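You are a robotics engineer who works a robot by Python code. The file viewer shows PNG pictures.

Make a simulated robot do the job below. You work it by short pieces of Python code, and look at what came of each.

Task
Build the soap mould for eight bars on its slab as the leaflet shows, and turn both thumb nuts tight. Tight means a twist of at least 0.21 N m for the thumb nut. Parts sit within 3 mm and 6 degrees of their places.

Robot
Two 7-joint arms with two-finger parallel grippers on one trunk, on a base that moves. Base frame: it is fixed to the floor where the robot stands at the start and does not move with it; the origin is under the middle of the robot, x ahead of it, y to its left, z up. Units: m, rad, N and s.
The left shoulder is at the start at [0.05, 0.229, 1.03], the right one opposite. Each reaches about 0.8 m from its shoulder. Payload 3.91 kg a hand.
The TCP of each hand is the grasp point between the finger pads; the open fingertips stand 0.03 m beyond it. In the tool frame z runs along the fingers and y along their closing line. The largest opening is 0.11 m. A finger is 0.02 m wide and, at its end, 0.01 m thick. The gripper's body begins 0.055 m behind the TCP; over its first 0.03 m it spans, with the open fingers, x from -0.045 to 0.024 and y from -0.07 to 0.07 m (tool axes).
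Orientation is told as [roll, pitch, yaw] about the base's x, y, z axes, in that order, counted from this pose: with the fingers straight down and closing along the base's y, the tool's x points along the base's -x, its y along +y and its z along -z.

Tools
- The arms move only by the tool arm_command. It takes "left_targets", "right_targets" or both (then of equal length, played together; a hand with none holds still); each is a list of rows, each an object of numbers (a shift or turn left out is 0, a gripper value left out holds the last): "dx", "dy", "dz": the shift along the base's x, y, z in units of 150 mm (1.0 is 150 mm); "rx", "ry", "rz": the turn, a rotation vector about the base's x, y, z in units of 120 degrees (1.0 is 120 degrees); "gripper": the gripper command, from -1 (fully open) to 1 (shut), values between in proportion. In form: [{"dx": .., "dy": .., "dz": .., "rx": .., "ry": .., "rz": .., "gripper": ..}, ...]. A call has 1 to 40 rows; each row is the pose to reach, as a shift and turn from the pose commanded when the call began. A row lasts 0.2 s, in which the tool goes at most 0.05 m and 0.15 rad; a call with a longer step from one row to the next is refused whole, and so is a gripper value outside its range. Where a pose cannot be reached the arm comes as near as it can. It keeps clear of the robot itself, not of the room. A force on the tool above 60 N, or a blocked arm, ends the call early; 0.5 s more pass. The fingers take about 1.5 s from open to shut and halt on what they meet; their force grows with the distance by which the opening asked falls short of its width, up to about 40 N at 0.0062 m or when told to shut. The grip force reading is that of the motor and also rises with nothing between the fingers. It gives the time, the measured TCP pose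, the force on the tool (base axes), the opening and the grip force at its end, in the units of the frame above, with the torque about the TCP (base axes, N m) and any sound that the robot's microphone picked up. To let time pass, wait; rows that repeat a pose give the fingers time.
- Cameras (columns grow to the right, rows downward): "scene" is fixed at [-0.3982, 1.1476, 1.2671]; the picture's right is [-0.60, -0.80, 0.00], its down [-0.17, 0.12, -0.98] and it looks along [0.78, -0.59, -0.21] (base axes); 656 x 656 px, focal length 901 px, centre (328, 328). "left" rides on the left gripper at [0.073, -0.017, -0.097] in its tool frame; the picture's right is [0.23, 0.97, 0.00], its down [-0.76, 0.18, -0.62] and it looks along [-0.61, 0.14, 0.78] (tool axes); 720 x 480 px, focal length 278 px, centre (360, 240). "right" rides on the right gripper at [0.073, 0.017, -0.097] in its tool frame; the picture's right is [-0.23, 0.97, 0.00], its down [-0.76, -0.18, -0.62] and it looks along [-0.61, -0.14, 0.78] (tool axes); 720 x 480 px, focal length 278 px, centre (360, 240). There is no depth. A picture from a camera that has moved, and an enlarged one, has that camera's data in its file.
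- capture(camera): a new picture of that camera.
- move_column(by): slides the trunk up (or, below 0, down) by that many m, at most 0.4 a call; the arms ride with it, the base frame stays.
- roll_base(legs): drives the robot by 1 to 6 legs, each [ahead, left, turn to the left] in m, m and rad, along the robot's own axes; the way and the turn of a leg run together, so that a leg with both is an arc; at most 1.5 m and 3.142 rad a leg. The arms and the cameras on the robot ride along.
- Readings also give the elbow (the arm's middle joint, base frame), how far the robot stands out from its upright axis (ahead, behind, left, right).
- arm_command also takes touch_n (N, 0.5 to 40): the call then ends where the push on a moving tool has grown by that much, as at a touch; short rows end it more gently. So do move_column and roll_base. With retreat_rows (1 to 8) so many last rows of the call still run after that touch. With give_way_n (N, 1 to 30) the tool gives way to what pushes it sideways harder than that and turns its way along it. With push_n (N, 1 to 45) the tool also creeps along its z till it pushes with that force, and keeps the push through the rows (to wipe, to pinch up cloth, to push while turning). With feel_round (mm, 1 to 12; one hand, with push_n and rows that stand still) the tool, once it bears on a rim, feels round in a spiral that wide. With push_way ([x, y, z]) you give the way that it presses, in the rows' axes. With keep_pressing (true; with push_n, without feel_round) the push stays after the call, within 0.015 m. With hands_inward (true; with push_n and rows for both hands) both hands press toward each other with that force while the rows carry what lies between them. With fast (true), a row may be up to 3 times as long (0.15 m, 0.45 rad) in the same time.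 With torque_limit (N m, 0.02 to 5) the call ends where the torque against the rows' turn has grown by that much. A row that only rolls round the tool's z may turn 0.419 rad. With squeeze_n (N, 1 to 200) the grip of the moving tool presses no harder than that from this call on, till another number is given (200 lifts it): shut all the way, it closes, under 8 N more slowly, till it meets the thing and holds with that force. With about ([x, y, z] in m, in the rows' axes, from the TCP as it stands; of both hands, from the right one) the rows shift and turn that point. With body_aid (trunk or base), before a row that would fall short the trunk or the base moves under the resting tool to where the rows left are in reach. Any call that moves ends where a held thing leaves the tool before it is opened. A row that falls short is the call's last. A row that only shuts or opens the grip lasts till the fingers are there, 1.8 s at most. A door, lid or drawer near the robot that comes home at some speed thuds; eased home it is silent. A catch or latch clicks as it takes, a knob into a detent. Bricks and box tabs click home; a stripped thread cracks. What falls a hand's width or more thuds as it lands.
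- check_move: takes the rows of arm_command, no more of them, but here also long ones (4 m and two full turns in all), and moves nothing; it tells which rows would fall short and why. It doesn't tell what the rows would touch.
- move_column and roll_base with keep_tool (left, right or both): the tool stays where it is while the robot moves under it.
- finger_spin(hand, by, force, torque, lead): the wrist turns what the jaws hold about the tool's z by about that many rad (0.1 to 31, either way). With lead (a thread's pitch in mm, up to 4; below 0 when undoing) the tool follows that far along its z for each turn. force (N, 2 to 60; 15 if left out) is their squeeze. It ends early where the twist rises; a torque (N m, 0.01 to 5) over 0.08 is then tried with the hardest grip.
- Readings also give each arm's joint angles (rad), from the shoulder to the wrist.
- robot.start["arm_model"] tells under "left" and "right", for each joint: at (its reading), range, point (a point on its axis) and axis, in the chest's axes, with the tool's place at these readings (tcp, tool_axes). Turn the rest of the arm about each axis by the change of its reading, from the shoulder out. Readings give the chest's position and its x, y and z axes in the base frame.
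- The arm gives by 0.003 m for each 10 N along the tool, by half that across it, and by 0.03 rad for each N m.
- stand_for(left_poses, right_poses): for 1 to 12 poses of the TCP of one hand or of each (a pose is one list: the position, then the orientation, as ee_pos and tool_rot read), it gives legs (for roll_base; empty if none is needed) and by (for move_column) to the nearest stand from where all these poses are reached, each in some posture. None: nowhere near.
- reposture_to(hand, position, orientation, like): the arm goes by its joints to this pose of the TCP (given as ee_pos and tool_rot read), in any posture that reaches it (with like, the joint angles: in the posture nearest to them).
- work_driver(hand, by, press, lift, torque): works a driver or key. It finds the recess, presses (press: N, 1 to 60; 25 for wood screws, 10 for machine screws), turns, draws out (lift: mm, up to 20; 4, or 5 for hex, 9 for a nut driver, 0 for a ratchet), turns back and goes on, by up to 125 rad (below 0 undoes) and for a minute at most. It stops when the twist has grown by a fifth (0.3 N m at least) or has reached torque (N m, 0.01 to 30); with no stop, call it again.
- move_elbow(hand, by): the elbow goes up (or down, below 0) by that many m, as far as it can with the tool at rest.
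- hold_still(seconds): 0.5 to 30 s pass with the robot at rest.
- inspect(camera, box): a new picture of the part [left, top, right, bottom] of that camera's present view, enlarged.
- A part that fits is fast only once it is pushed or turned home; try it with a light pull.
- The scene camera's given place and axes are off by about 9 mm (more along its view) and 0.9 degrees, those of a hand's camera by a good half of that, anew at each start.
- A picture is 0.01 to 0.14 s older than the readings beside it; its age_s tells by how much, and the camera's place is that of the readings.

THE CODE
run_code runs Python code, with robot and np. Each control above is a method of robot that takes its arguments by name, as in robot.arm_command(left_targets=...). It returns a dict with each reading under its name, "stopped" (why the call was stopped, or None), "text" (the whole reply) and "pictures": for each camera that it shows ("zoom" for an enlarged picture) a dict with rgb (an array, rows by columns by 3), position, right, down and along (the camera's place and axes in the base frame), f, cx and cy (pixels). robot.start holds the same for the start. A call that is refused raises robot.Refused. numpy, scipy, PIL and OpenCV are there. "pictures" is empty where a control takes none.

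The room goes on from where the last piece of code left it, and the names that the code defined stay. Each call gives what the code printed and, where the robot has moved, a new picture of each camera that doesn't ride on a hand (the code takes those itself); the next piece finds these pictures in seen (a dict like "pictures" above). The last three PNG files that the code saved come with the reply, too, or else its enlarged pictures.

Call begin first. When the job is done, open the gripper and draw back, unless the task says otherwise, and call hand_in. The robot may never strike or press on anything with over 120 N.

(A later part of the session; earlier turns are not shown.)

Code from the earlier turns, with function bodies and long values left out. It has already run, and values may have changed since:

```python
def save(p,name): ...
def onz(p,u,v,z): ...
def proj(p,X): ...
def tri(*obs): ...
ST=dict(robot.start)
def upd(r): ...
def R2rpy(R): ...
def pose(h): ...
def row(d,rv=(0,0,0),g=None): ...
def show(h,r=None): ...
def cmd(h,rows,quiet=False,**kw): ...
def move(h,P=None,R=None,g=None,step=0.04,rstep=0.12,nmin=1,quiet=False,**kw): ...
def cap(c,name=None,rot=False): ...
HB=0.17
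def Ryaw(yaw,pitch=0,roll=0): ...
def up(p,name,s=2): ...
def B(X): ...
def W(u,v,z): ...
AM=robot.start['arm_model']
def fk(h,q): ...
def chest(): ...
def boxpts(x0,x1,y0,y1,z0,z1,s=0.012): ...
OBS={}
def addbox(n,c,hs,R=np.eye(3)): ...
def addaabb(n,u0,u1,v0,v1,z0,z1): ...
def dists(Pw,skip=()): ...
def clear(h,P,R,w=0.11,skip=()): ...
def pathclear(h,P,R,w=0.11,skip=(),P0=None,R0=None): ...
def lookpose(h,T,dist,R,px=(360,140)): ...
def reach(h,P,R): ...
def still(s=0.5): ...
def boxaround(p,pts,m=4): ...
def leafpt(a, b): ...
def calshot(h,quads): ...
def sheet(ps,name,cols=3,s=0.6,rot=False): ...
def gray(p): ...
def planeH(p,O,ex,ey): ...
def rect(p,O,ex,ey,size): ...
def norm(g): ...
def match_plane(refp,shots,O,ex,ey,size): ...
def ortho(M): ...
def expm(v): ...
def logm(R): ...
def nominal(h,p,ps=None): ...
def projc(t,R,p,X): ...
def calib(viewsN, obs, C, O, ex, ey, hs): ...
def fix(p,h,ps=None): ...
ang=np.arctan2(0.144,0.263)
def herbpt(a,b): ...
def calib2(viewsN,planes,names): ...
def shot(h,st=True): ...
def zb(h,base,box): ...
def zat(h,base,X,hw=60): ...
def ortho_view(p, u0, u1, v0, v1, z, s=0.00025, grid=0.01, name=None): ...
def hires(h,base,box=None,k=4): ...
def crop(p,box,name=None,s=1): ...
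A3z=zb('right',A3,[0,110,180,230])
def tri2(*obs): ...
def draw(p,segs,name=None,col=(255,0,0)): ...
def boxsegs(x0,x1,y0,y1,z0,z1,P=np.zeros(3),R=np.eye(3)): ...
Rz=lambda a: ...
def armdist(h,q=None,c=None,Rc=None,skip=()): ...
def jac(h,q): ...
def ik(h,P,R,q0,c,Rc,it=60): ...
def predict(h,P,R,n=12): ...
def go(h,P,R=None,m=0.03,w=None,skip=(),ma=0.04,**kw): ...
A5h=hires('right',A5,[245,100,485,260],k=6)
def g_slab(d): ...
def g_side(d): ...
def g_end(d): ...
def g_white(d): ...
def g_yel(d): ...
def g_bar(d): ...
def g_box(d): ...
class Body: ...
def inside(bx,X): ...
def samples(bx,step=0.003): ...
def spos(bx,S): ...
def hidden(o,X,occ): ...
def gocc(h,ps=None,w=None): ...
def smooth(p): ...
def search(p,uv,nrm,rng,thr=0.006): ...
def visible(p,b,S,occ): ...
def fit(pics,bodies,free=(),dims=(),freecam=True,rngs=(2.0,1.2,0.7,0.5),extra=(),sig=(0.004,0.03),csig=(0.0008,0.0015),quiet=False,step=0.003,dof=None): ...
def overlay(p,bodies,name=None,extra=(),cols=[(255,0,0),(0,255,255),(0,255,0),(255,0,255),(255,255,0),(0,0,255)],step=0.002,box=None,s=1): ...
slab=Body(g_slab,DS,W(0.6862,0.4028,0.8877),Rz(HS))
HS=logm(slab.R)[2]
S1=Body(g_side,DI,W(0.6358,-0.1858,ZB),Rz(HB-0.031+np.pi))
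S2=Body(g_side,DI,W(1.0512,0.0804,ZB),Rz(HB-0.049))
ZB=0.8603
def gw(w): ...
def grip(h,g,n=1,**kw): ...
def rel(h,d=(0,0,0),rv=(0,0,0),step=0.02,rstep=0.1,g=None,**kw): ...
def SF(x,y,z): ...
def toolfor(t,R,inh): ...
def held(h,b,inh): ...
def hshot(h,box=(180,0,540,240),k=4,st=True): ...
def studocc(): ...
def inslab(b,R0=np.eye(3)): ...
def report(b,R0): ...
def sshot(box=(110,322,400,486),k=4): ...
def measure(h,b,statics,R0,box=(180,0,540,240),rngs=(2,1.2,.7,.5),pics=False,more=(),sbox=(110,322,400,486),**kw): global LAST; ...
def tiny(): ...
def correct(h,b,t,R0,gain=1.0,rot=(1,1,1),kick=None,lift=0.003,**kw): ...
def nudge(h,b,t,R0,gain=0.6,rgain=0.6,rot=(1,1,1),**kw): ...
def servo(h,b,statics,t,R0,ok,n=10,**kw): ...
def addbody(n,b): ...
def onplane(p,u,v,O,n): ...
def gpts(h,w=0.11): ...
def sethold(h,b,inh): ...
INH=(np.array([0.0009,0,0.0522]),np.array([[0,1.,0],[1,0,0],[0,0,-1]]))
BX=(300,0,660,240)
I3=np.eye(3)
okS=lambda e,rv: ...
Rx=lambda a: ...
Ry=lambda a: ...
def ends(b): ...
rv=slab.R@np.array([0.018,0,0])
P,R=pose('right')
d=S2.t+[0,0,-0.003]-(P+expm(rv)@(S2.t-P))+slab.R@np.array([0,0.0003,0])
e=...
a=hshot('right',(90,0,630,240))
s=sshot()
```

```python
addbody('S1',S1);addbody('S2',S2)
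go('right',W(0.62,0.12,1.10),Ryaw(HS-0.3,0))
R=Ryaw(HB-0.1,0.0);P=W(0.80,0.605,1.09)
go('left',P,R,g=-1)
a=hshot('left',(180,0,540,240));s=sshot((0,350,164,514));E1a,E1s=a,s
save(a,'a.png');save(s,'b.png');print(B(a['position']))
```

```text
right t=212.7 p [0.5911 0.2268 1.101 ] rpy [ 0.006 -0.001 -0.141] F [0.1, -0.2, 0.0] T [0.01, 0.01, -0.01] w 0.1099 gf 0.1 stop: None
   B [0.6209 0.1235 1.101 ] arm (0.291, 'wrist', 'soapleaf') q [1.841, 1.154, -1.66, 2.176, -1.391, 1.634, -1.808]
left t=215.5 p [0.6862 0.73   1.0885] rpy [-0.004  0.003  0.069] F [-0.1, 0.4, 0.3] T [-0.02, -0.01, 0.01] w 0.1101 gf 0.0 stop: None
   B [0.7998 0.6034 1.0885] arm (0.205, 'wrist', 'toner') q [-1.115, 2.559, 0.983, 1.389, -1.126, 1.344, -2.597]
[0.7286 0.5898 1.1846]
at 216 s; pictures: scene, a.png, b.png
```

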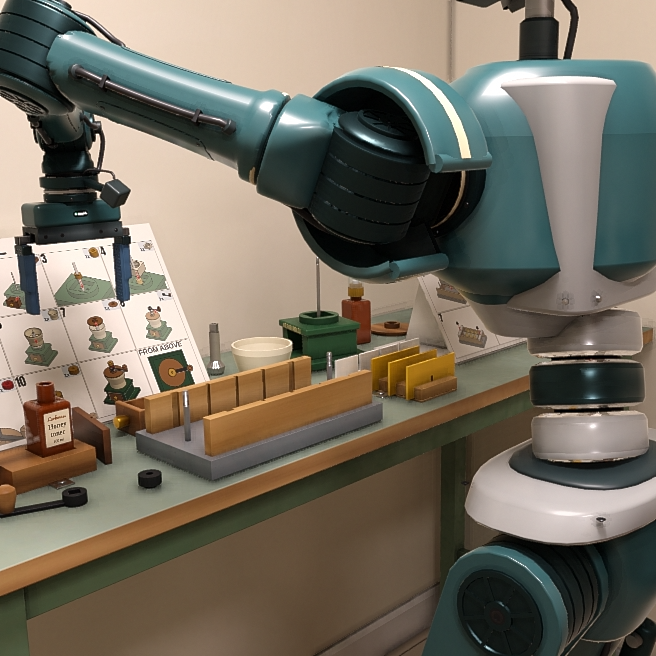

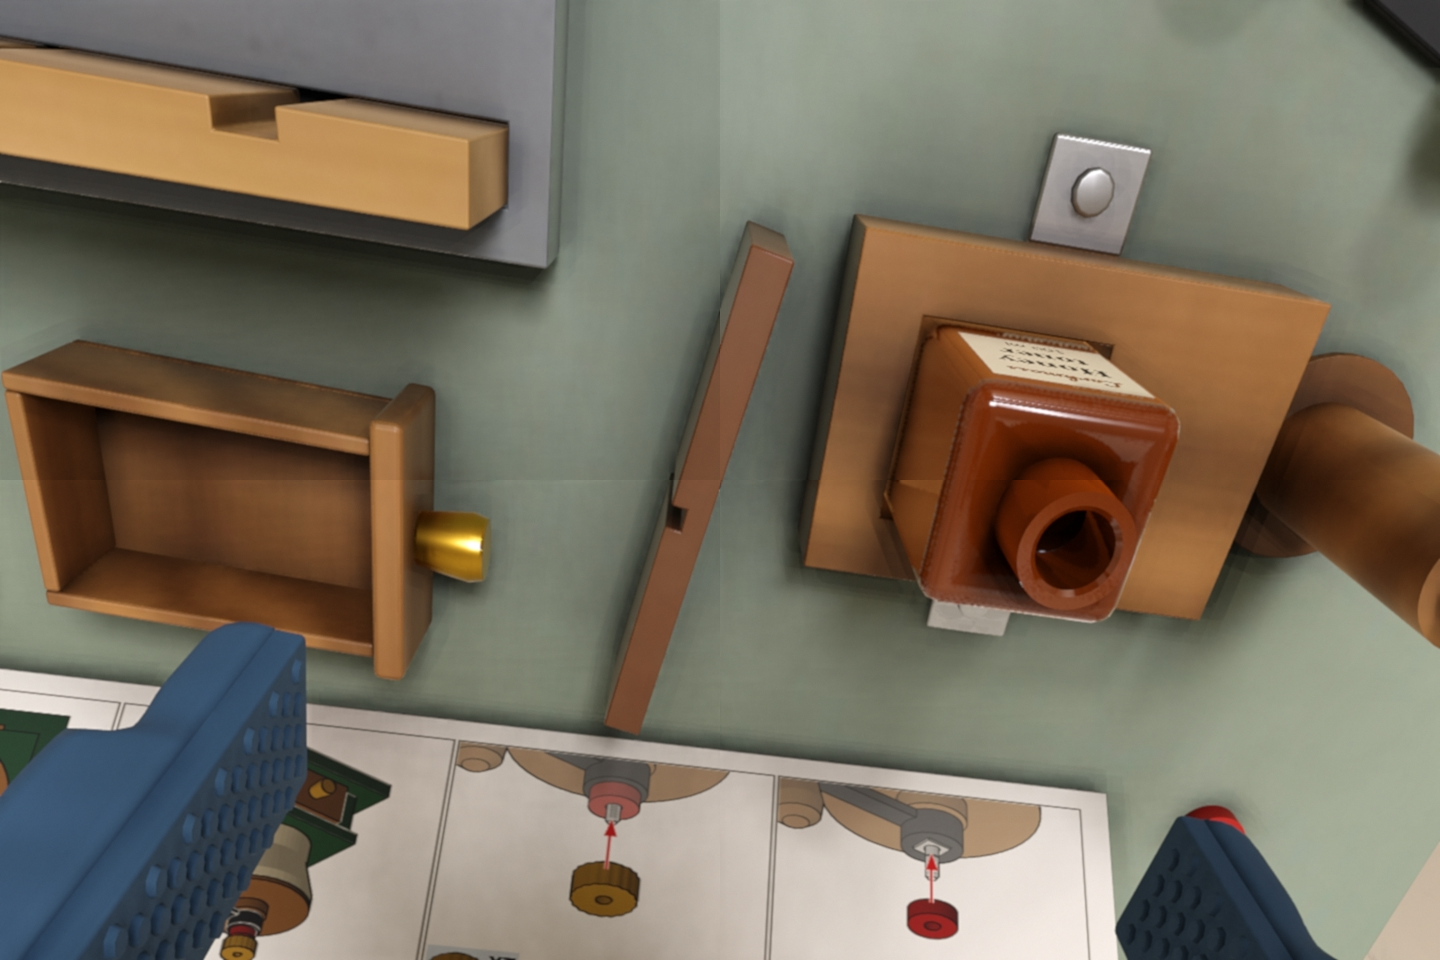

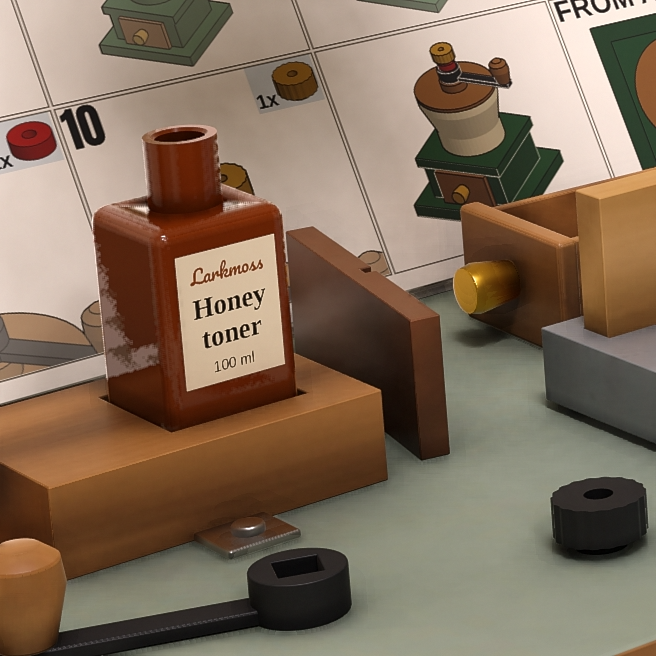

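```python
a,s=E1a,E1s
for n,ua,us in [('near_r',(752,247),(440,317)),('near_l',(793,262),(413,322)),('far_r',(604,724),(313,227)),('far_l',(640,734),(287,232)),('neck',(1077,550),(180,133)),('block',(866,221),(382,390)),('shoulder',(975,385),(279,207))]:
    X,e=tri((a,*ua),(s,*us));print(n,B(X),e)
print('bottle body',B(onz(a,920,598,0.955)),B(onz(a,1180,415,0.955)),'knob',B(onz(a,490,548,0.88)))
DE=dict(t=.005,l=.059,h=.047,gd=.004,gn=.0026)
n1=onz(a,772,254,0.907);n2=onz(a,622,729,0.907);d=n2-n1;yaw=np.arctan2(d[1],d[0])-np.pi/2
E1=Body(g_end,DE,np.r_[(n1+n2)[:2]/2,ZB],Rz(yaw))
fit([s,a],[slab,S1,E1],free=[2],dims=[(DE,k) for k in DE],dof=[.003,.003,.001,.001,.001,.02],extra=studocc());print(B(E1.t),logm(E1.R),B(E1.R[:,0]))
overlay(a,[slab,S1,E1],'a.png',box=[400,100,1000,800])
overlay(s,[slab,S1,E1],'b.png');
```

```text
near_r [0.7576 0.6003 0.9053] [0.0, 0.0]
near_l [0.7592 0.6093 0.9056] [0.0001, 0.0001]
far_r [0.8729 0.5755 0.9055] [0.0003, 0.0003]
far_l [0.8742 0.5852 0.9059] [0.0002, 0.0002]
neck [0.7909 0.6652 0.9737] [0.0001, 0.0001]
block [0.7517 0.6259 0.8894] [0.0005, 0.0005]
shoulder [0.7705 0.6449 0.9493] [0.0007, 0.0007]
bottle body [0.8101 0.6422 0.955 ] [0.7694 0.6831 0.955 ] knob [0.8372 0.5404 0.88  ]
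fit n=679 inl=0.85 {0: [108, 61], 1: [142, 50], 2: [168, 150]}
 body 2 moved [-0.9 -0.8 -0.1 -0.1  0.2 -2.6] sd [0.09 0.18 0.2  0.9  0.91 0.99]
 dims {'t': (np.float64(4.7), np.float64(0.03)), 'l': (np.float64(58.83), np.float64(0.16)), 'h': (np.float64(46.48), np.float64(0.2)), 'gd': (np.float64(3.77), np.float64(0.33)), 'gn': (np.float64(2.61), np.float64(0.26))}
 cams [[0.8, -1.1, 1.0, 0.3, 0.2, 0.2], [-0.0, -0.1, 0.0, 0.1, -0.0, 0.0]]
[0.8149 0.5936 0.8602] [ 0.      0.0002 -1.6121] [-0.2098 -0.9778 -0.0002]
at 216 s; pictures: a.png, b.png
```

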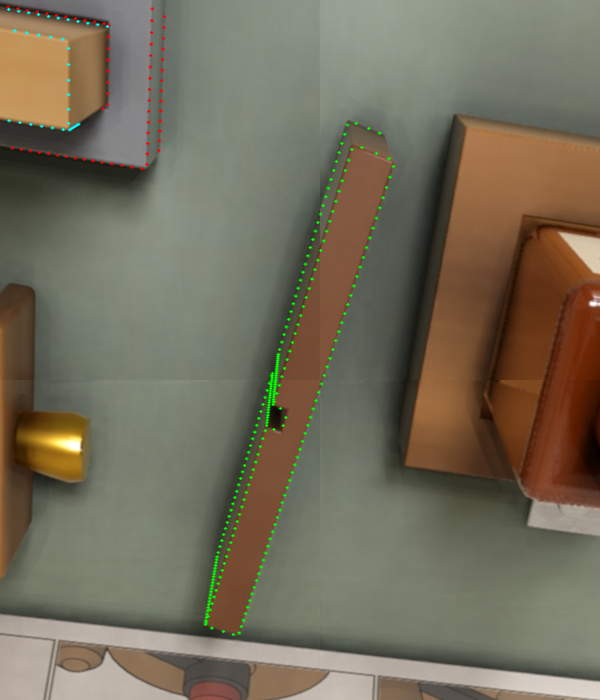

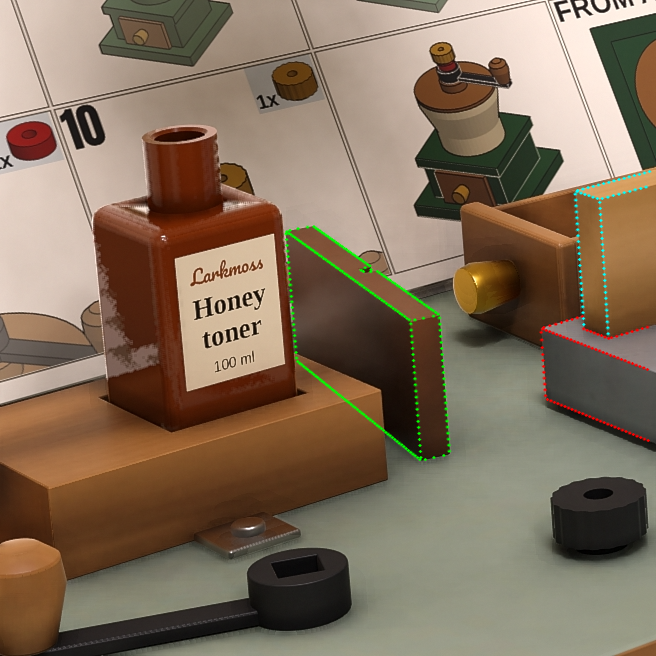

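```python
OBS.pop('toner');OBS.pop('drawer')
addaabb('bottle',0.767,0.812,0.641,0.686,0.86,0.956);addaabb('neck',0.779,0.803,0.653,0.677,0.95,0.975);addaabb('holder',0.750,0.832,0.625,0.72,0.86,0.89);addaabb('post',0.76,0.83,0.72,0.79,0.86,1.05)
addaabb('drawer',0.788,0.862,0.435,0.542,0.86,0.895);addbody('E1',E1)
go('left',W(0.55,0.66,1.17),Ryaw(HB+0.1,0))
c,Rc=chest();P,R=pose('left');q0=np.array(ST['left_joint angles'])
q1,ok=ik('left',P,R,[2.1,1.0,-1.8,2.0,-1.3,1.7,-2.0],c,Rc);print(q1,ok)
for s_ in np.linspace(0,1,9):
    q=q0+(q1-q0)*s_;t,Rt,pts,_=fk('left',q);print(B(c+Rc@t),B(c+Rc@pts[3]),clear('left',c+Rc@t,Rc@Rt),armdist('left',q))
```

```text
left t=217.8 p [0.4315 0.7436 1.1673] rpy [ 0.005 -0.007  0.269] F [0.6, 0.1, 0.3] T [0.0, 0.05, 0.0] w 0.1101 gf 0.1 stop: None
   B [0.5511 0.6599 1.1673] arm (0.333, 'wrist', 'post') q [-0.485, 1.888, 0.915, 2.335, -1.096, 1.656, -2.044]
[ 2.2108  1.311  -1.7384  2.3386 -1.1439  1.7808 -1.9805] True
[0.5516 0.66   1.1686] [0.374  0.9002 1.3239] (0.215, 'S2') (0.333, 'wrist', 'post')
[0.545  0.6867 1.1703] [0.3404 0.9088 1.3132] (0.226, 'S2') (0.336, 'wrist', 'post')
[0.539  0.7006 1.1668] [0.3193 0.9154 1.2915] (0.227, 'post') (0.336, 'wrist', 'post')
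[0.5366 0.7019 1.1607] [0.3136 0.9194 1.2663] (0.226, 'post') (0.332, 'wrist', 'post')
[0.5382 0.6931 1.1555] [0.3225 0.9209 1.2452] (0.225, 'S2') (0.325, 'wrist', 'post')
[0.5421 0.679  1.1534] [0.3417 0.9199 1.2347] (0.219, 'S2') (0.319, 'wrist', 'post')
[0.5462 0.6653 1.1549] [0.3647 0.9166 1.2384] (0.215, 'S2') (0.317, 'wrist', 'post')
[0.5493 0.6574 1.1596] [0.3839 0.9115 1.2569] (0.213, 'S2') (0.322, 'wrist', 'post')
[0.5511 0.6599 1.1673] [0.3923 0.9051 1.287 ] (0.214, 'S2') (0.332, 'wrist', 'post')
at 218 s; pictures: scene
```

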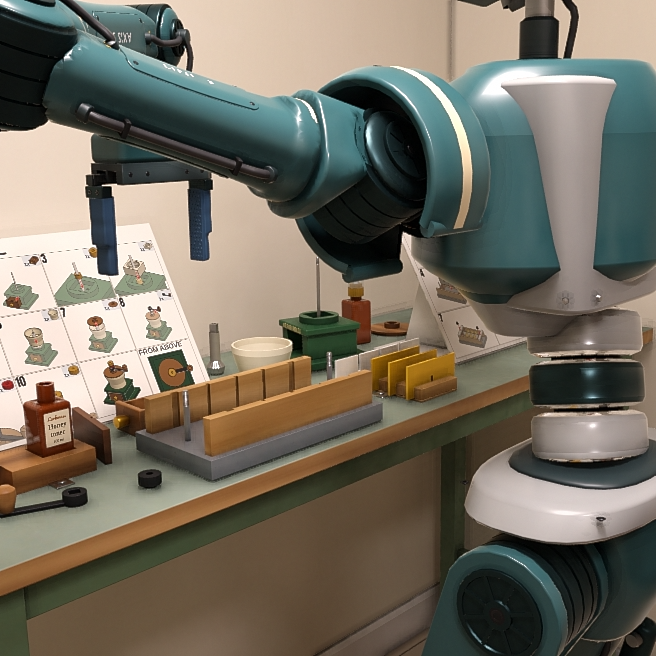

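```python
r=upd(robot.reposture_to(hand='left',position=[float(x) for x in P],orientation=[float(x) for x in R2rpy(R)],like=[float(x) for x in q1]));show('left',r);print(ST['left_joint angles'])
E1.t[2]=ZB;E1.R=Rz(logm(E1.R)[2])
RG=Ryaw(logm(E1.R)[2]+np.pi/2)
PG=E1.t+E1.R@np.array([0,0.021,0.0465+0.007]);print(B(PG),clear('left',PG,RG,0.028,skip=('E1','bench')))
go('left',PG+[0,0,0.14],RG,g=gw(0.028));still()
go('left',PG+[0,0,0.05],RG,m=0.01,step=0.02)
a=hshot('left');s=sshot((0,350,164,514))
fit([s,a],[slab,S1,E1],free=[2],dof=[.003,.003,.0003,.001,.001,.02],extra=studocc());print(B(E1.t),logm(E1.R))
overlay(a,[slab,S1,E1],'a.png',s=0.6);save(s,'b.png')
```

```text
left t=223.0 p [0.4322 0.7434 1.1671] rpy [ 0.003 -0.009  0.273] F [0.6, -1.6, 0.3] T [-0.01, 0.01, -0.01] w 0.1101 gf 0.0 stop: None
[2.079, 1.311, -1.593, 2.335, -1.152, 1.813, -1.962]
[0.8354 0.5892 0.9138] (0.01, 'holder')
left t=225.2 p [0.7223 0.7257 1.053 ] rpy [ 0.001  0.006 -0.041] F [-0.2, 0.6, 0.6] T [-0.03, -0.03, -0.01] w 0.0278 gf 0.1 stop: None
   B [0.8347 0.593  1.053 ] arm (0.169, 'fore', 'post') q [1.688, 0.548, -1.745, 1.201, -1.435, 1.506, -2.712]
left t=227.1 p [0.7255 0.7173 0.9673] rpy [ 0.001  0.006 -0.041] F [0.1, 0.6, -0.8] T [0.02, 0.02, 0.01] w 0.0278 gf 0.0 stop: None
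   B [0.8364 0.5842 0.9673] arm (0.11, 'fore', 'post') q [1.548, 0.506, -1.801, 1.148, -1.487, 1.347, -2.714]
fit n=473 inl=0.94 {0: [42, 61], 1: [12, 50], 2: [160, 148]}
 body 2 moved [ 0.2  0.6 -0.2  0.   0.4  0.2] sd [0.11 0.17 0.13 0.91 0.87 1.02]
 cams [[1.0, -0.2, 0.6, 0.1, -0.2, -0.3], [-0.0, -0.1, 0.0, 0.1, 0.0, 0.0]]
[0.8154 0.5932 0.8601] [ 0.0004  0.0003 -1.6119]
at 228 s; pictures: scene, a.png, b.png
```

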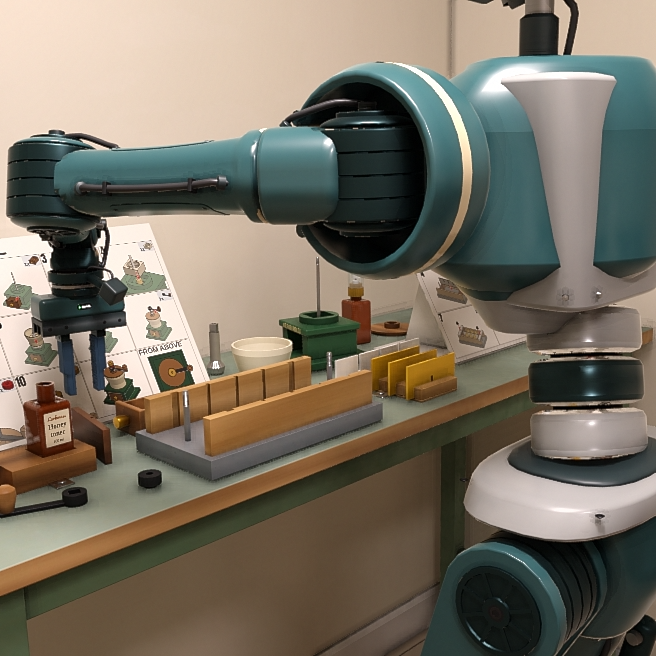

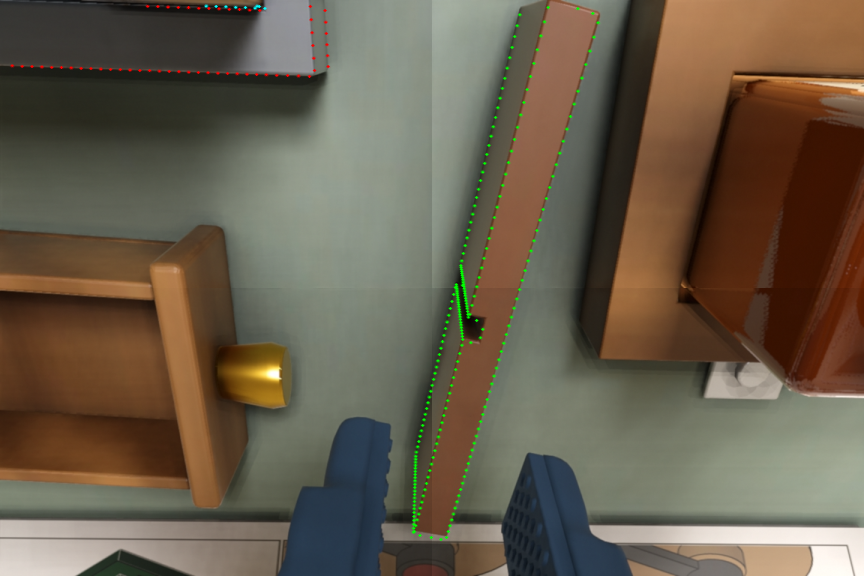

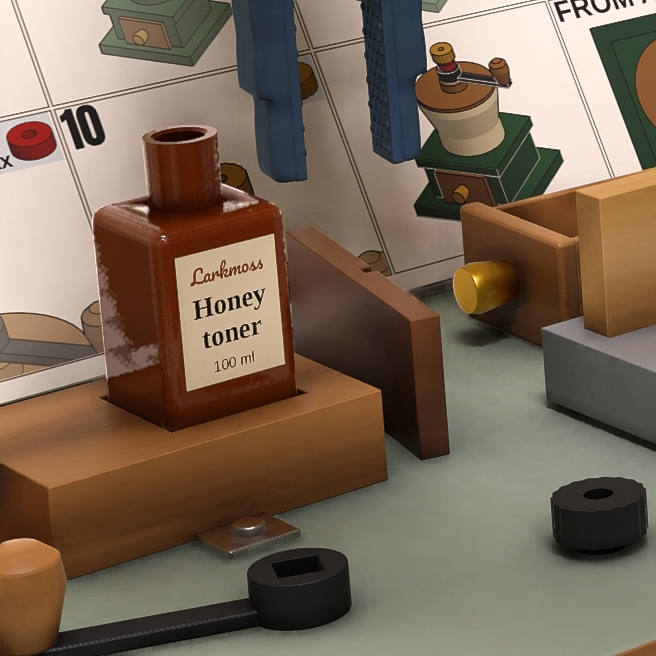

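```python
def fine(h,P,R=None,tol=0.0009,n=4,**kw):
    for i in range(n):
        still();p,r_=pose(h);d=np.array(P)-p;rv=np.zeros(3) if R is None else logm(R@r_.T)
        if np.linalg.norm(d)<tol and np.linalg.norm(rv)<0.009: break
        g_=1 if np.linalg.norm(d)>0.003 else 0.7
        r=rel(h,d*g_,rv*(0.8 if np.linalg.norm(rv)>0.006 else 0),step=0.01,quiet=True,**kw)
        if r['stopped']: print(r['stopped']);break
    print('fine',h,np.round(B(pose(h)[0]-P)*1000,1),'mm')
PG=E1.t+E1.R@np.array([0,0.021,0.0465+0.007])
fine('left',PG+[0,0,0.045],RG)
r=move('left',PG,RG,step=0.01,touch_n=4)
if r['stopped'] is None:
    fine('left',PG,RG,touch_n=4)
    grip('left',1,n=2);still();P,R=pose('left');t=R.T@(E1.t-P);print(t,R.T@E1.R)
    INH=(np.array([t[0],0,t[2]]),np.round(R.T@E1.R));OBS.pop('E1');sethold('left',E1,INH)
    rel('left',[0,0,0.03],step=0.006)
    rel('left',[0,0,0.12],step=0.02)
up(cap('left'),'a.png',1)
```

```text
fine left [-1.9 -0.2  0.3] mm
left t=234.2 p [0.7252 0.7208 0.9151] rpy [-0.003 -0.003 -0.051] F [0.0, 0.2, -0.6] T [0.01, 0.01, 0.0] w 0.0278 gf 0.0 stop: None
fine left [-1.8 -0.1  1.7] mm
left t=238.9 p [0.7227 0.7213 0.9133] rpy [ 0.     0.003 -0.043] F [-0.3, 0.7, -1.6] T [-0.02, -0.03, -0.01] w 0.0088 gf 39.8 stop: None
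[0.0192 0.0006 0.0533] [[-0.0019 -1.      0.003 ]
 [-1.      0.0019 -0.0004]
 [ 0.0004 -0.003  -1.    ]]
left t=240.8 p [0.7243 0.7225 0.9428] rpy [ 0.002  0.005 -0.039] F [0.7, 0.7, 0.0] T [0.0, -0.01, -0.03] w 0.0088 gf 39.8 stop: None
left t=242.5 p [0.7218 0.7206 1.0635] rpy [ 0.     0.005 -0.039] F [0.5, -0.3, -0.7] T [0.0, -0.03, 0.01] w 0.0088 gf 40.5 stop: None
at 242 s; pictures: scene, a.png
```

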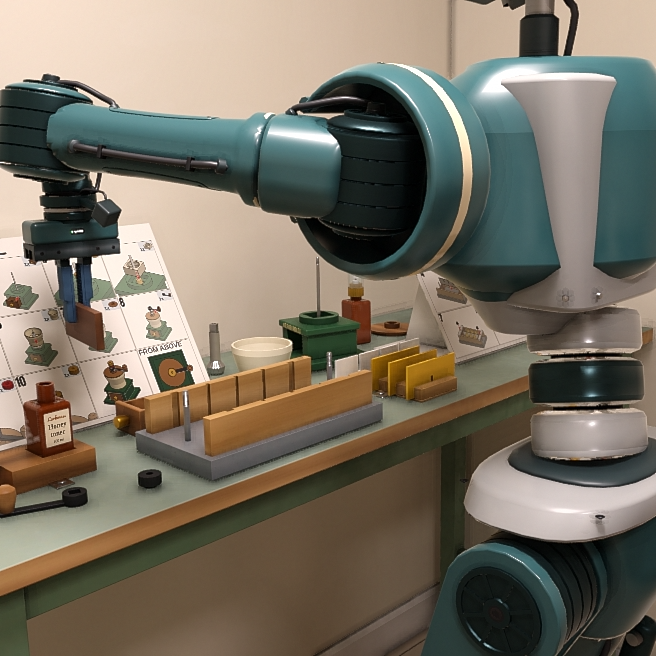

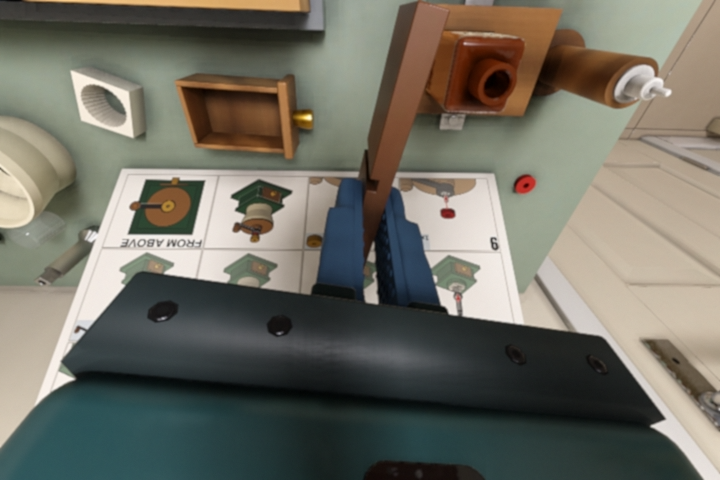

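```python
R0=Rz(-np.pi/2)
TE=(-0.0003,0.1056)
P,R=toolfor(SF(*TE,0.11),slab.R@R0,INH)
go('left',P,R,m=0.02)
go('right',SF(0.03,-0.045,0.15),Ryaw(HS+0.7,0.0),g=-1)
P,R=toolfor(SF(*TE,0.054),slab.R@R0,INH)
still();go('left',P,R,m=0.003,step=0.02)
still();held('left',E1,INH);report(E1,R0)
a=shot('right');print(proj(a,SF(*TE,0.05)));up(a,'a.png',1);up(cap('left'),'b.png',1)
```

```text
left t=243.7 p [0.6096 0.6186 1.0488] rpy [-0.002 -0.001  0.147] F [0.3, -0.6, -0.5] T [0.01, 0.01, 0.01] w 0.0088 gf 39.5 stop: None
   B [0.7055 0.5065 1.0488] arm (0.21, 'fore', 'post') q [1.756, 0.618, -1.785, 1.81, -1.449, 1.431, -1.991]
right t=246.2 p [0.6449 0.4736 1.0358] rpy [-0.006  0.001  0.849] F [-0.7, 0.6, -0.3] T [-0.02, -0.02, 0.02] w 0.1099 gf 0.1 stop: None
   B [0.7157 0.3577 1.0358] arm (0.237, 'fore', 'studR') q [1.662, 0.298, -1.707, 1.587, -1.487, 1.466, -2.546]
left t=247.8 p [0.6124 0.6212 0.9968] rpy [-0.003  0.001  0.156] F [0.3, -0.1, -0.1] T [0.0, -0.03, -0.01] w 0.0088 gf 40.0 stop: None
   B [0.7087 0.5086 0.9968] arm (0.178, 'fore', 'post') q [1.663, 0.606, -1.833, 1.785, -1.538, 1.349, -1.984]
in slab: t(mm) [  1.01 105.99  56.48] rv(mrad) [-3.   1.   2.7]
[541.3756 199.0997]
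at 249 s; pictures: scene, a.png, b.png
```

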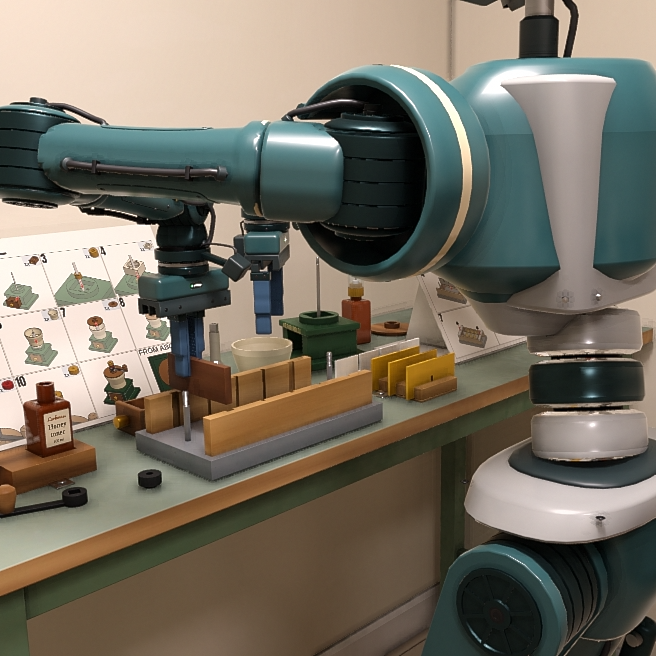

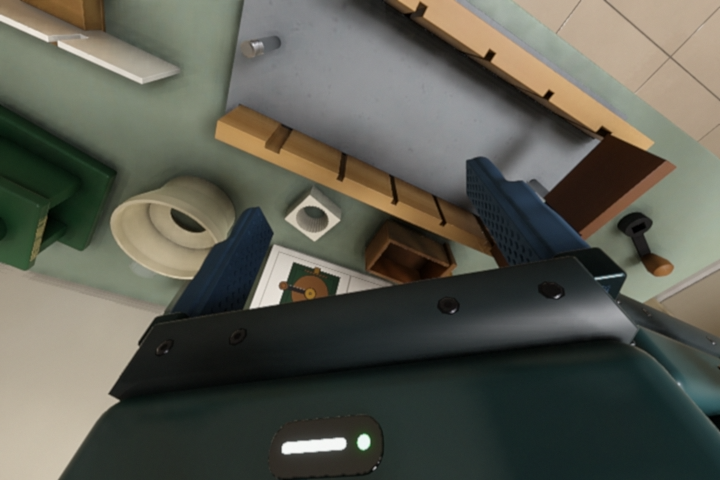

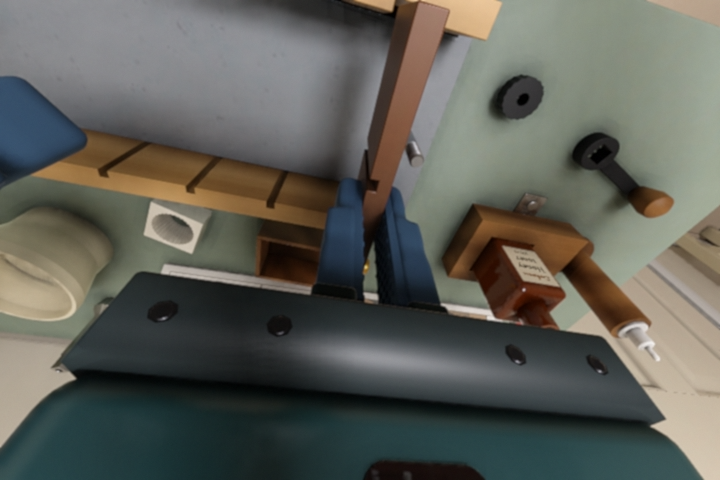

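```python
go('right',SF(0.03,-0.045,0.15),Ryaw(HS+0.95,0.0),g=0.95)
still(1.0)
MO=[('right',(340,60,700,300))]
def meas(**kw): return measure('left',E1,[slab,S1,S2],R0,box=(220,0,580,240),more=MO,sbox=(110,322,274,486),**kw)
meas(rngs=(3,2,1.2,.7,.5))
for p,n in zip(LAST,'abc'): overlay(p,[slab,S1,S2,E1],n+'.png',extra=studocc(),s=1 if n=='a' else 0.6)
```

```text
right t=249.8 p [0.6445 0.4731 1.0381] rpy [ 0.004 -0.01   1.104] F [0.0, -0.2, -0.1] T [0.02, -0.02, -0.01] w 0.0402 gf 0.2 stop: None
   B [0.7152 0.3572 1.0381] arm (0.238, 'fore', 'studR') q [1.656, 0.312, -1.691, 1.599, -1.492, 1.466, -2.801]
fit n=1648 inl=0.92 {0: [74, 197, 252], 1: [78, 105, 227], 2: [44, 264, 110], 3: [100, 69, 128]}
 body 3 moved [-0.3 -0.7 -1.   4.9 -5.7  1.5] sd [0.07 0.07 0.08 1.65 1.79 1.28]
 cams [[0.8, 0.0, -0.5, -1.8, 0.6, -0.4], [-0.1, -0.5, -0.6, -0.5, -1.1, -0.3], [0.0, -0.1, -0.0, 0.0, 0.0, 0.1]]
in slab: t(mm) [  0.32 106.27  55.45] rv(mrad) [-8.6 -3.9  4.2]
at 252 s; pictures: scene, a.png, b.png, c.png
```

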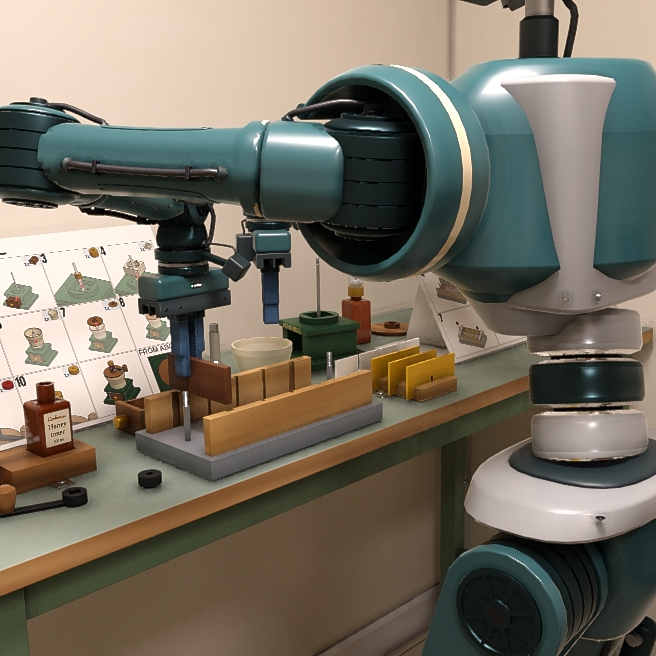

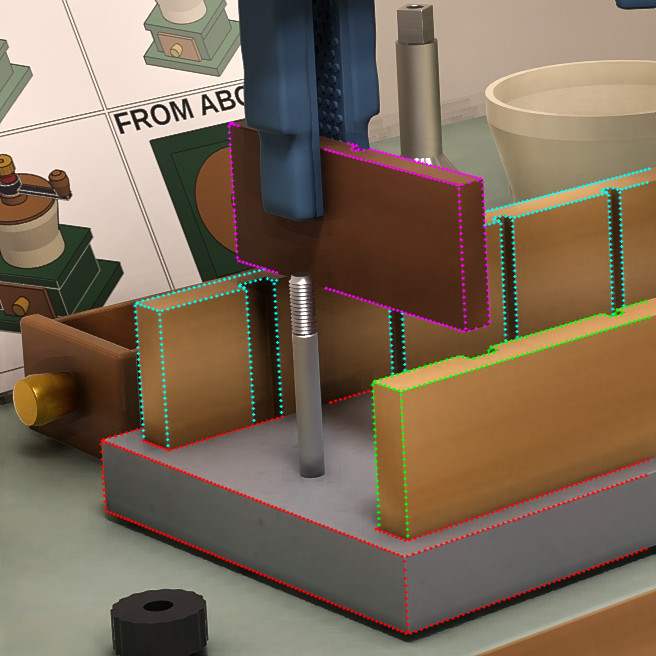

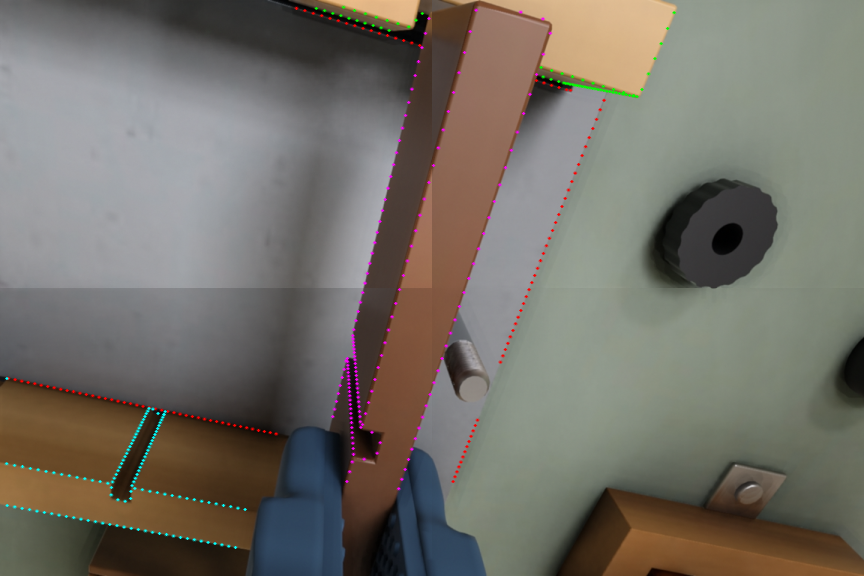

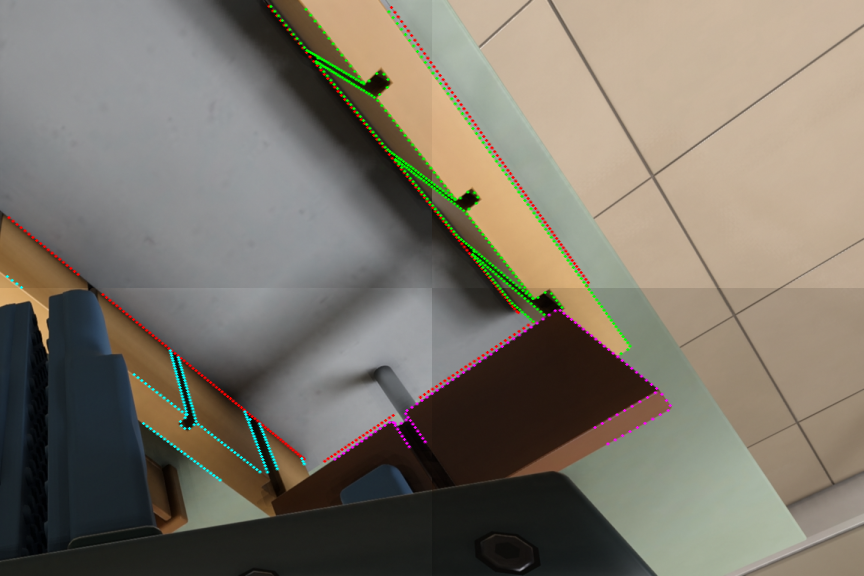

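```python
def track(h,b):
    # carry the body along with the hand since the last measurement
    P,R=pose(h);P0,R0_=b.ref;dR=R@R0_.T;b.t=P+dR@(b.t-P0);b.R=dR@b.R;b.ref=(P,R)
def enter(h,b,R0,xy,ztop,meas,ok,n=10,depth=0.006,tn=3,tries=3):
    for k in range(tries):
        for i in range(n):
            t,rv=inslab(b,R0);e=t-np.array([xy[0],xy[1],ztop])
            if ok(e,rv) and e[2]<0.0032: break
            nudge(h,b,(xy[0],xy[1],ztop+0.0016),R0,gain=0.65 if np.linalg.norm(e)<0.004 else 0.95,rgain=0.6 if np.abs(rv).max()>0.008 else 0,touch_n=3)
            meas(quiet=True)
        else: print('not lined up');return False
        b.ref=pose(h)
        r=rel(h,[0,0,-(e[2]+depth)],step=0.001,touch_n=tn);still();track(h,b)
        t,rv=meas(quiet=True,rngs=(3,2,1.2,.7,.5))
        if t[2]<ztop-0.002: return True
        rel(h,[0,0,0.002],quiet=True);b.t=b.t+[0,0,0.002];meas(quiet=True)
    return False
okE=lambda e,rv: abs(e[1])+abs(rv[2])*0.059<0.0006 and abs(e[0])<0.0007
good=enter('left',E1,R0,(-0.0003,0.1055),0.047,meas,okE);print(good)
overlay(LAST[0],[slab,S1,S2,E1],'a.png',extra=studocc());
```

```text
in slab: t(mm) [  0.89 105.94  49.96] rv(mrad) [10.7 -3.6  4.3]
in slab: t(mm) [ -0.57 105.99  49.04] rv(mrad) [-1.6  1.1 -3.9]
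in slab: t(mm) [  0.05 105.43  48.81] rv(mrad) [ 7.2  3.  -3.4]
left t=256.9 p [0.6127 0.6192 0.9812] rpy [0.004 0.006 0.147] F [-0.8, 0.5, -1.1] T [-0.03, 0.01, -0.04] w 0.0088 gf 40.3 stop: None
in slab: t(mm) [  0.55 104.89  40.07] rv(mrad) [-1.1  1.1 -3.9]
True
at 258 s; pictures: scene, a.png
```

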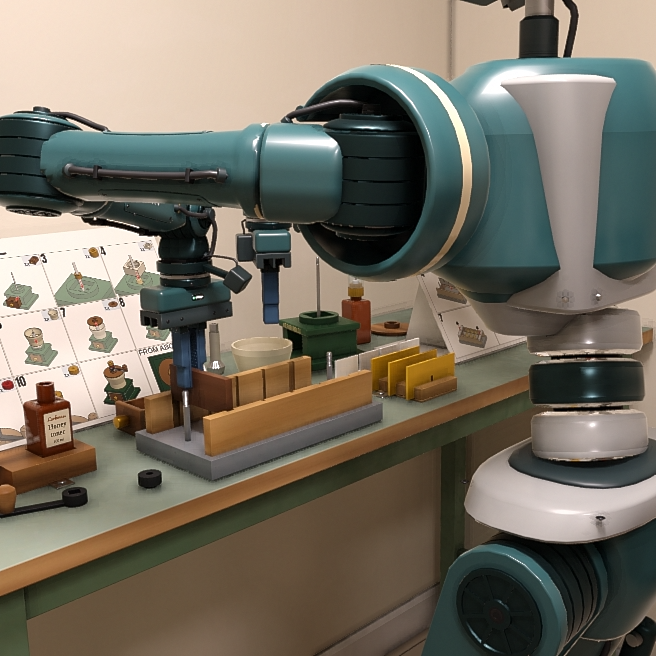

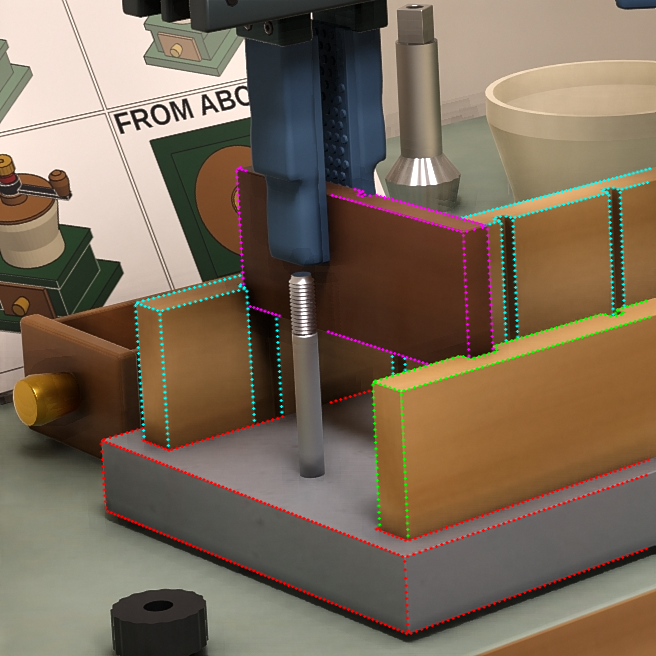

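```python
def sink(h,b,R0,xy,meas,zend=0.0,tn=7,stage=0.02):
    for k in range(7):
        t,rv=inslab(b,R0)
        if t[2]<zend+0.0007 and k>0: return True
        dz=t[2]-zend;dz=stage if dz>stage+0.005 else dz+0.004
        b.ref=pose(h)
        lat=(np.array(xy)-t[:2])*0.5
        r=rel(h,slab.R@np.array([lat[0],lat[1],-dz]),step=0.002,touch_n=tn);still();track(h,b)
        meas(quiet=True,rngs=(3,2,1.2,.7,.5))
    return False
good=sink('left',E1,R0,(-0.0003,0.1055),meas);print(good)
if good:
    grip('left',gw(0.02),n=2);rel('left',[0,0,0.06],step=0.015);sethold('left',None,None)
    meas(quiet=True);addbody('E1',E1)
overlay(LAST[0],[slab,S1,S2,E1],'a.png',extra=studocc());
```

```text
left t=260.4 p [0.6121 0.6192 0.9607] rpy [0.004 0.006 0.147] F [0.5, -1.3, 0.3] T [0.03, -0.03, 0.0] w 0.0088 gf 39.5 stop: None
in slab: t(mm) [  0.4  105.06  20.43] rv(mrad) [-2.6  2.2 -2.4]
left t=264.6 p [0.612  0.6176 0.9427] rpy [0.004 0.006 0.147] F [-0.6, 0.1, 0.1] T [0.0, -0.03, -0.01] w 0.0088 gf 40.0 stop: stopped in row 13 (left hand): the force on the tool changed by as much as was asked; the commanded pose now lies on the row's line, as far along as the tool got
in slab: t(mm) [ -0.11 104.48   0.85] rv(mrad) [-4.1  2.5 -3. ]
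left t=266.8 p [0.612  0.6177 0.9427] rpy [0.004 0.005 0.15 ] F [0.3, 0.3, 0.6] T [-0.01, -0.01, 0.02] w 0.0088 gf 39.9 stop: stopped in row 3 (left hand): the force on the tool changed by as much as was asked; the commanded pose now lies on the row's line, as far along as the tool got
in slab: t(mm) [ -0.06 104.52   0.85] rv(mrad) [-3.7  2.3 -1.8]
left t=269.0 p [0.6122 0.6178 0.9427] rpy [0.006 0.007 0.15 ] F [-1.0, 0.2, 0.5] T [0.03, 0.02, 0.02] w 0.0088 gf 40.5 stop: stopped in row 3 (left hand): the force on the tool changed by as much as was asked; the commanded pose now lies on the row's line, as far along as the tool got
in slab: t(mm) [  0.05 104.59   0.84] rv(mrad) [-3.6  2.4 -1.7]
left t=271.4 p [0.6131 0.6202 0.9431] rpy [0.006 0.007 0.149] F [-0.6, -0.4, 0.9] T [-0.01, -0.03, 0.02] w 0.0088 gf 39.9 stop: stopped in row 3 (left hand): the force on the tool changed by as much as was asked; the commanded pose now lies on the row's line, as far along as the tool got
in slab: t(mm) [  0.8  105.43   0.79] rv(mrad) [-3.9  4.7 -2.2]
left t=273.7 p [0.6129 0.62   0.9429] rpy [0.007 0.003 0.149] F [0.4, -0.2, 0.5] T [-0.01, -0.03, -0.01] w 0.0088 gf 39.5 stop: stopped in row 3 (left hand): the force on the tool changed by as much as was asked; the commanded pose now lies on the row's line, as far along as the tool got
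in slab: t(mm) [  0.77 105.56   0.64] rv(mrad) [-2.2 -0.1 -0.6]
True
left t=275.4 p [0.6131 0.6202 0.9429] rpy [0.002 0.009 0.149] F [-0.3, -0.5, 0.3] T [0.0, 0.0, 0.02] w 0.0198 gf 0.0 stop: None
left t=276.7 p [0.6114 0.6211 1.0028] rpy [0.002 0.009 0.149] F [0.0, 0.0, 0.3] T [0.02, 0.01, -0.02] w 0.0198 gf 0.0 stop: None
in slab: t(mm) [  0.82 105.66   0.68] rv(mrad) [-6.3 -0.5 -1.1]
at 277 s; pictures: scene, a.png
```

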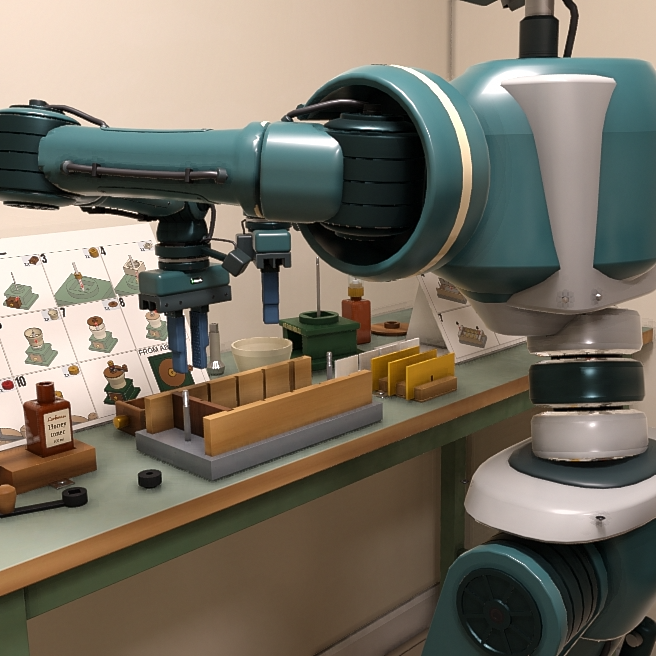

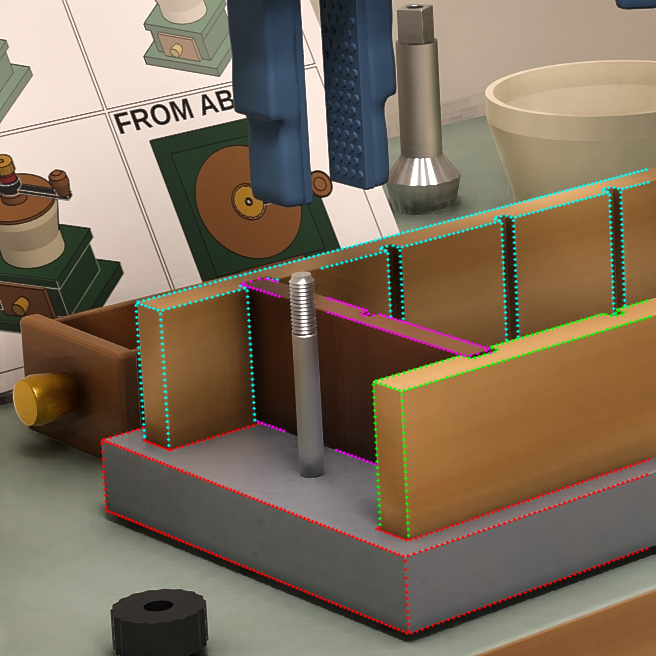

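```python
go('left',W(0.56,0.60,1.12),Ryaw(HB+0.3,0))
go('right',W(0.62,0.15,1.15),Ryaw(HB-0.5,0),g=gw(0.03))
_M={h:(np.array(AM[h]['point']),np.array(AM[h]['axis'])/np.linalg.norm(AM[h]['axis'],axis=1)[:,None],np.array(AM[h]['at']),np.array(AM[h]['tcp']),np.array(AM[h]['tool_axes']).T) for h in AM}
def rod(a,th):
    K=np.array([[0,-a[2],a[1]],[a[2],0,-a[0]],[-a[1],a[0],0]]);return np.eye(3)+np.sin(th)*K+(1-np.cos(th))*K@K
def fk(h,q):
    p,ax,at,tcp,ta=_M[h];R=np.eye(3);t=np.zeros(3);pts=np.zeros((7,3));axs=np.zeros((7,3))
    for i in range(7):
        pts[i]=R@p[i]+t;axs[i]=R@ax[i];Ri=rod(ax[i],q[i]-at[i]);t=t+R@(p[i]-Ri@p[i]);R=R@Ri
    return R@tcp+t,R@ta,pts,axs
def sweep(h,P,R,q,c,Rc,n=14,d=0.12):
    out=[q]
    for sgn in(1,-1):
        qq=q.copy();prev=None
        for i in range(n):
            t,Rt,J=jac(h,qq);ns=np.linalg.svd(J)[2][-1]
            if prev is None: ns=ns*np.sign(ns[2])*sgn
            elif ns@prev<0: ns=-ns
            prev=ns;q2,ok=ik(h,P,R,qq+ns*d,c,Rc,it=8)
            if not ok or np.abs(q2-qq).max()<0.02: break
            qq=q2;out.append(qq)
    return out
addbox('soapleaf',[0.780,-0.278,0.994],[0.004,0.215,0.152],Rz(-0.0165)@Ry(ang))
addaabb('gold',0.915,0.946,-0.324,-0.293,0.86,0.888);addaabb('lid',0.92,1.012,-0.258,-0.165,0.86,0.885)
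addaabb('ribR',0.78,0.89,-0.41,-0.398,0.86,0.96);addaabb('ribR2',0.80,0.865,-0.41,-0.398,0.96,1.06)
addaabb('nuts',0.618,0.655,-0.46,-0.372,0.86,0.878)
E2=Body(g_end,DE,W(1.0395,-0.4745,ZB),Rz(HB+0.104))
A5h['vid']='a';A3z['vid']='b'
fit([A5h,A3z],[E2],free=[0],dof=[.003,.003,.0003,.001,.001,.02]);print(B(E2.t),logm(E2.R))
overlay(A5h,[E2],'a.png',box=[600,280,950,760])
yE=logm(E2.R)[2];PG=E2.t+E2.R@np.array([0,0.021,0.054])
for ur,vr,hd,cz in [(0.455,-0.10,0,1.228),(0.455,-0.10,0,1.28),(0.455,-0.2,0,1.28),(0.455,0.0,0,1.28),(0.42,-0.15,0.35,1.28),(0.38,-0.2,0.8,1.28)]:
    c=W(ur,vr,cz);Rc=Rz(HS+hd)
    for tilt in(0.05,0.2):
        R=expm(E2.R@np.array([0,-tilt,0]))@Ryaw(yE-np.pi/2)
        q,ok=ik('right',PG,R,[1.5,0.6,-1.8,1.0,-1.4,1.3,-1.2],c,Rc)
        if not ok: print(ur,vr,hd,cz,tilt,'no');continue
        best=max((armdist('right',qq,c,Rc),tuple(np.round(qq,2))) for qq in sweep('right',PG,R,q,c,Rc))
        print(ur,vr,hd,cz,tilt,best[0],np.array(best[1]),clear('right',PG,R,0.03,skip=('bench',)))
```

```text
Traceback (most recent call last):
  File "code80", line 2, in <module>
    go('left',W(0.56,0.60,1.12),Ryaw(HB+0.3,0))
    ~~^^^^^^^^^^^^^^^^^^^^^^^^^^^^^^^^^^^^^^^^^
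  File "code41", line 43, in go
    if pc[0]<m or 'every row' not in t or pa[0][0]<ma: raise Exception('no go %s %s %s'%(pc,pa[:2],t))
                                                       ^^^^^^^^^^^^^^^^^^^^^^^^^^^^^^^^^^^^^^^^^^^^^^^
Exception: no go (0.019, 'studL') ((0.187, 'fore', 'post'), True) every row is in reach
at 277 s; pictures: scene
```

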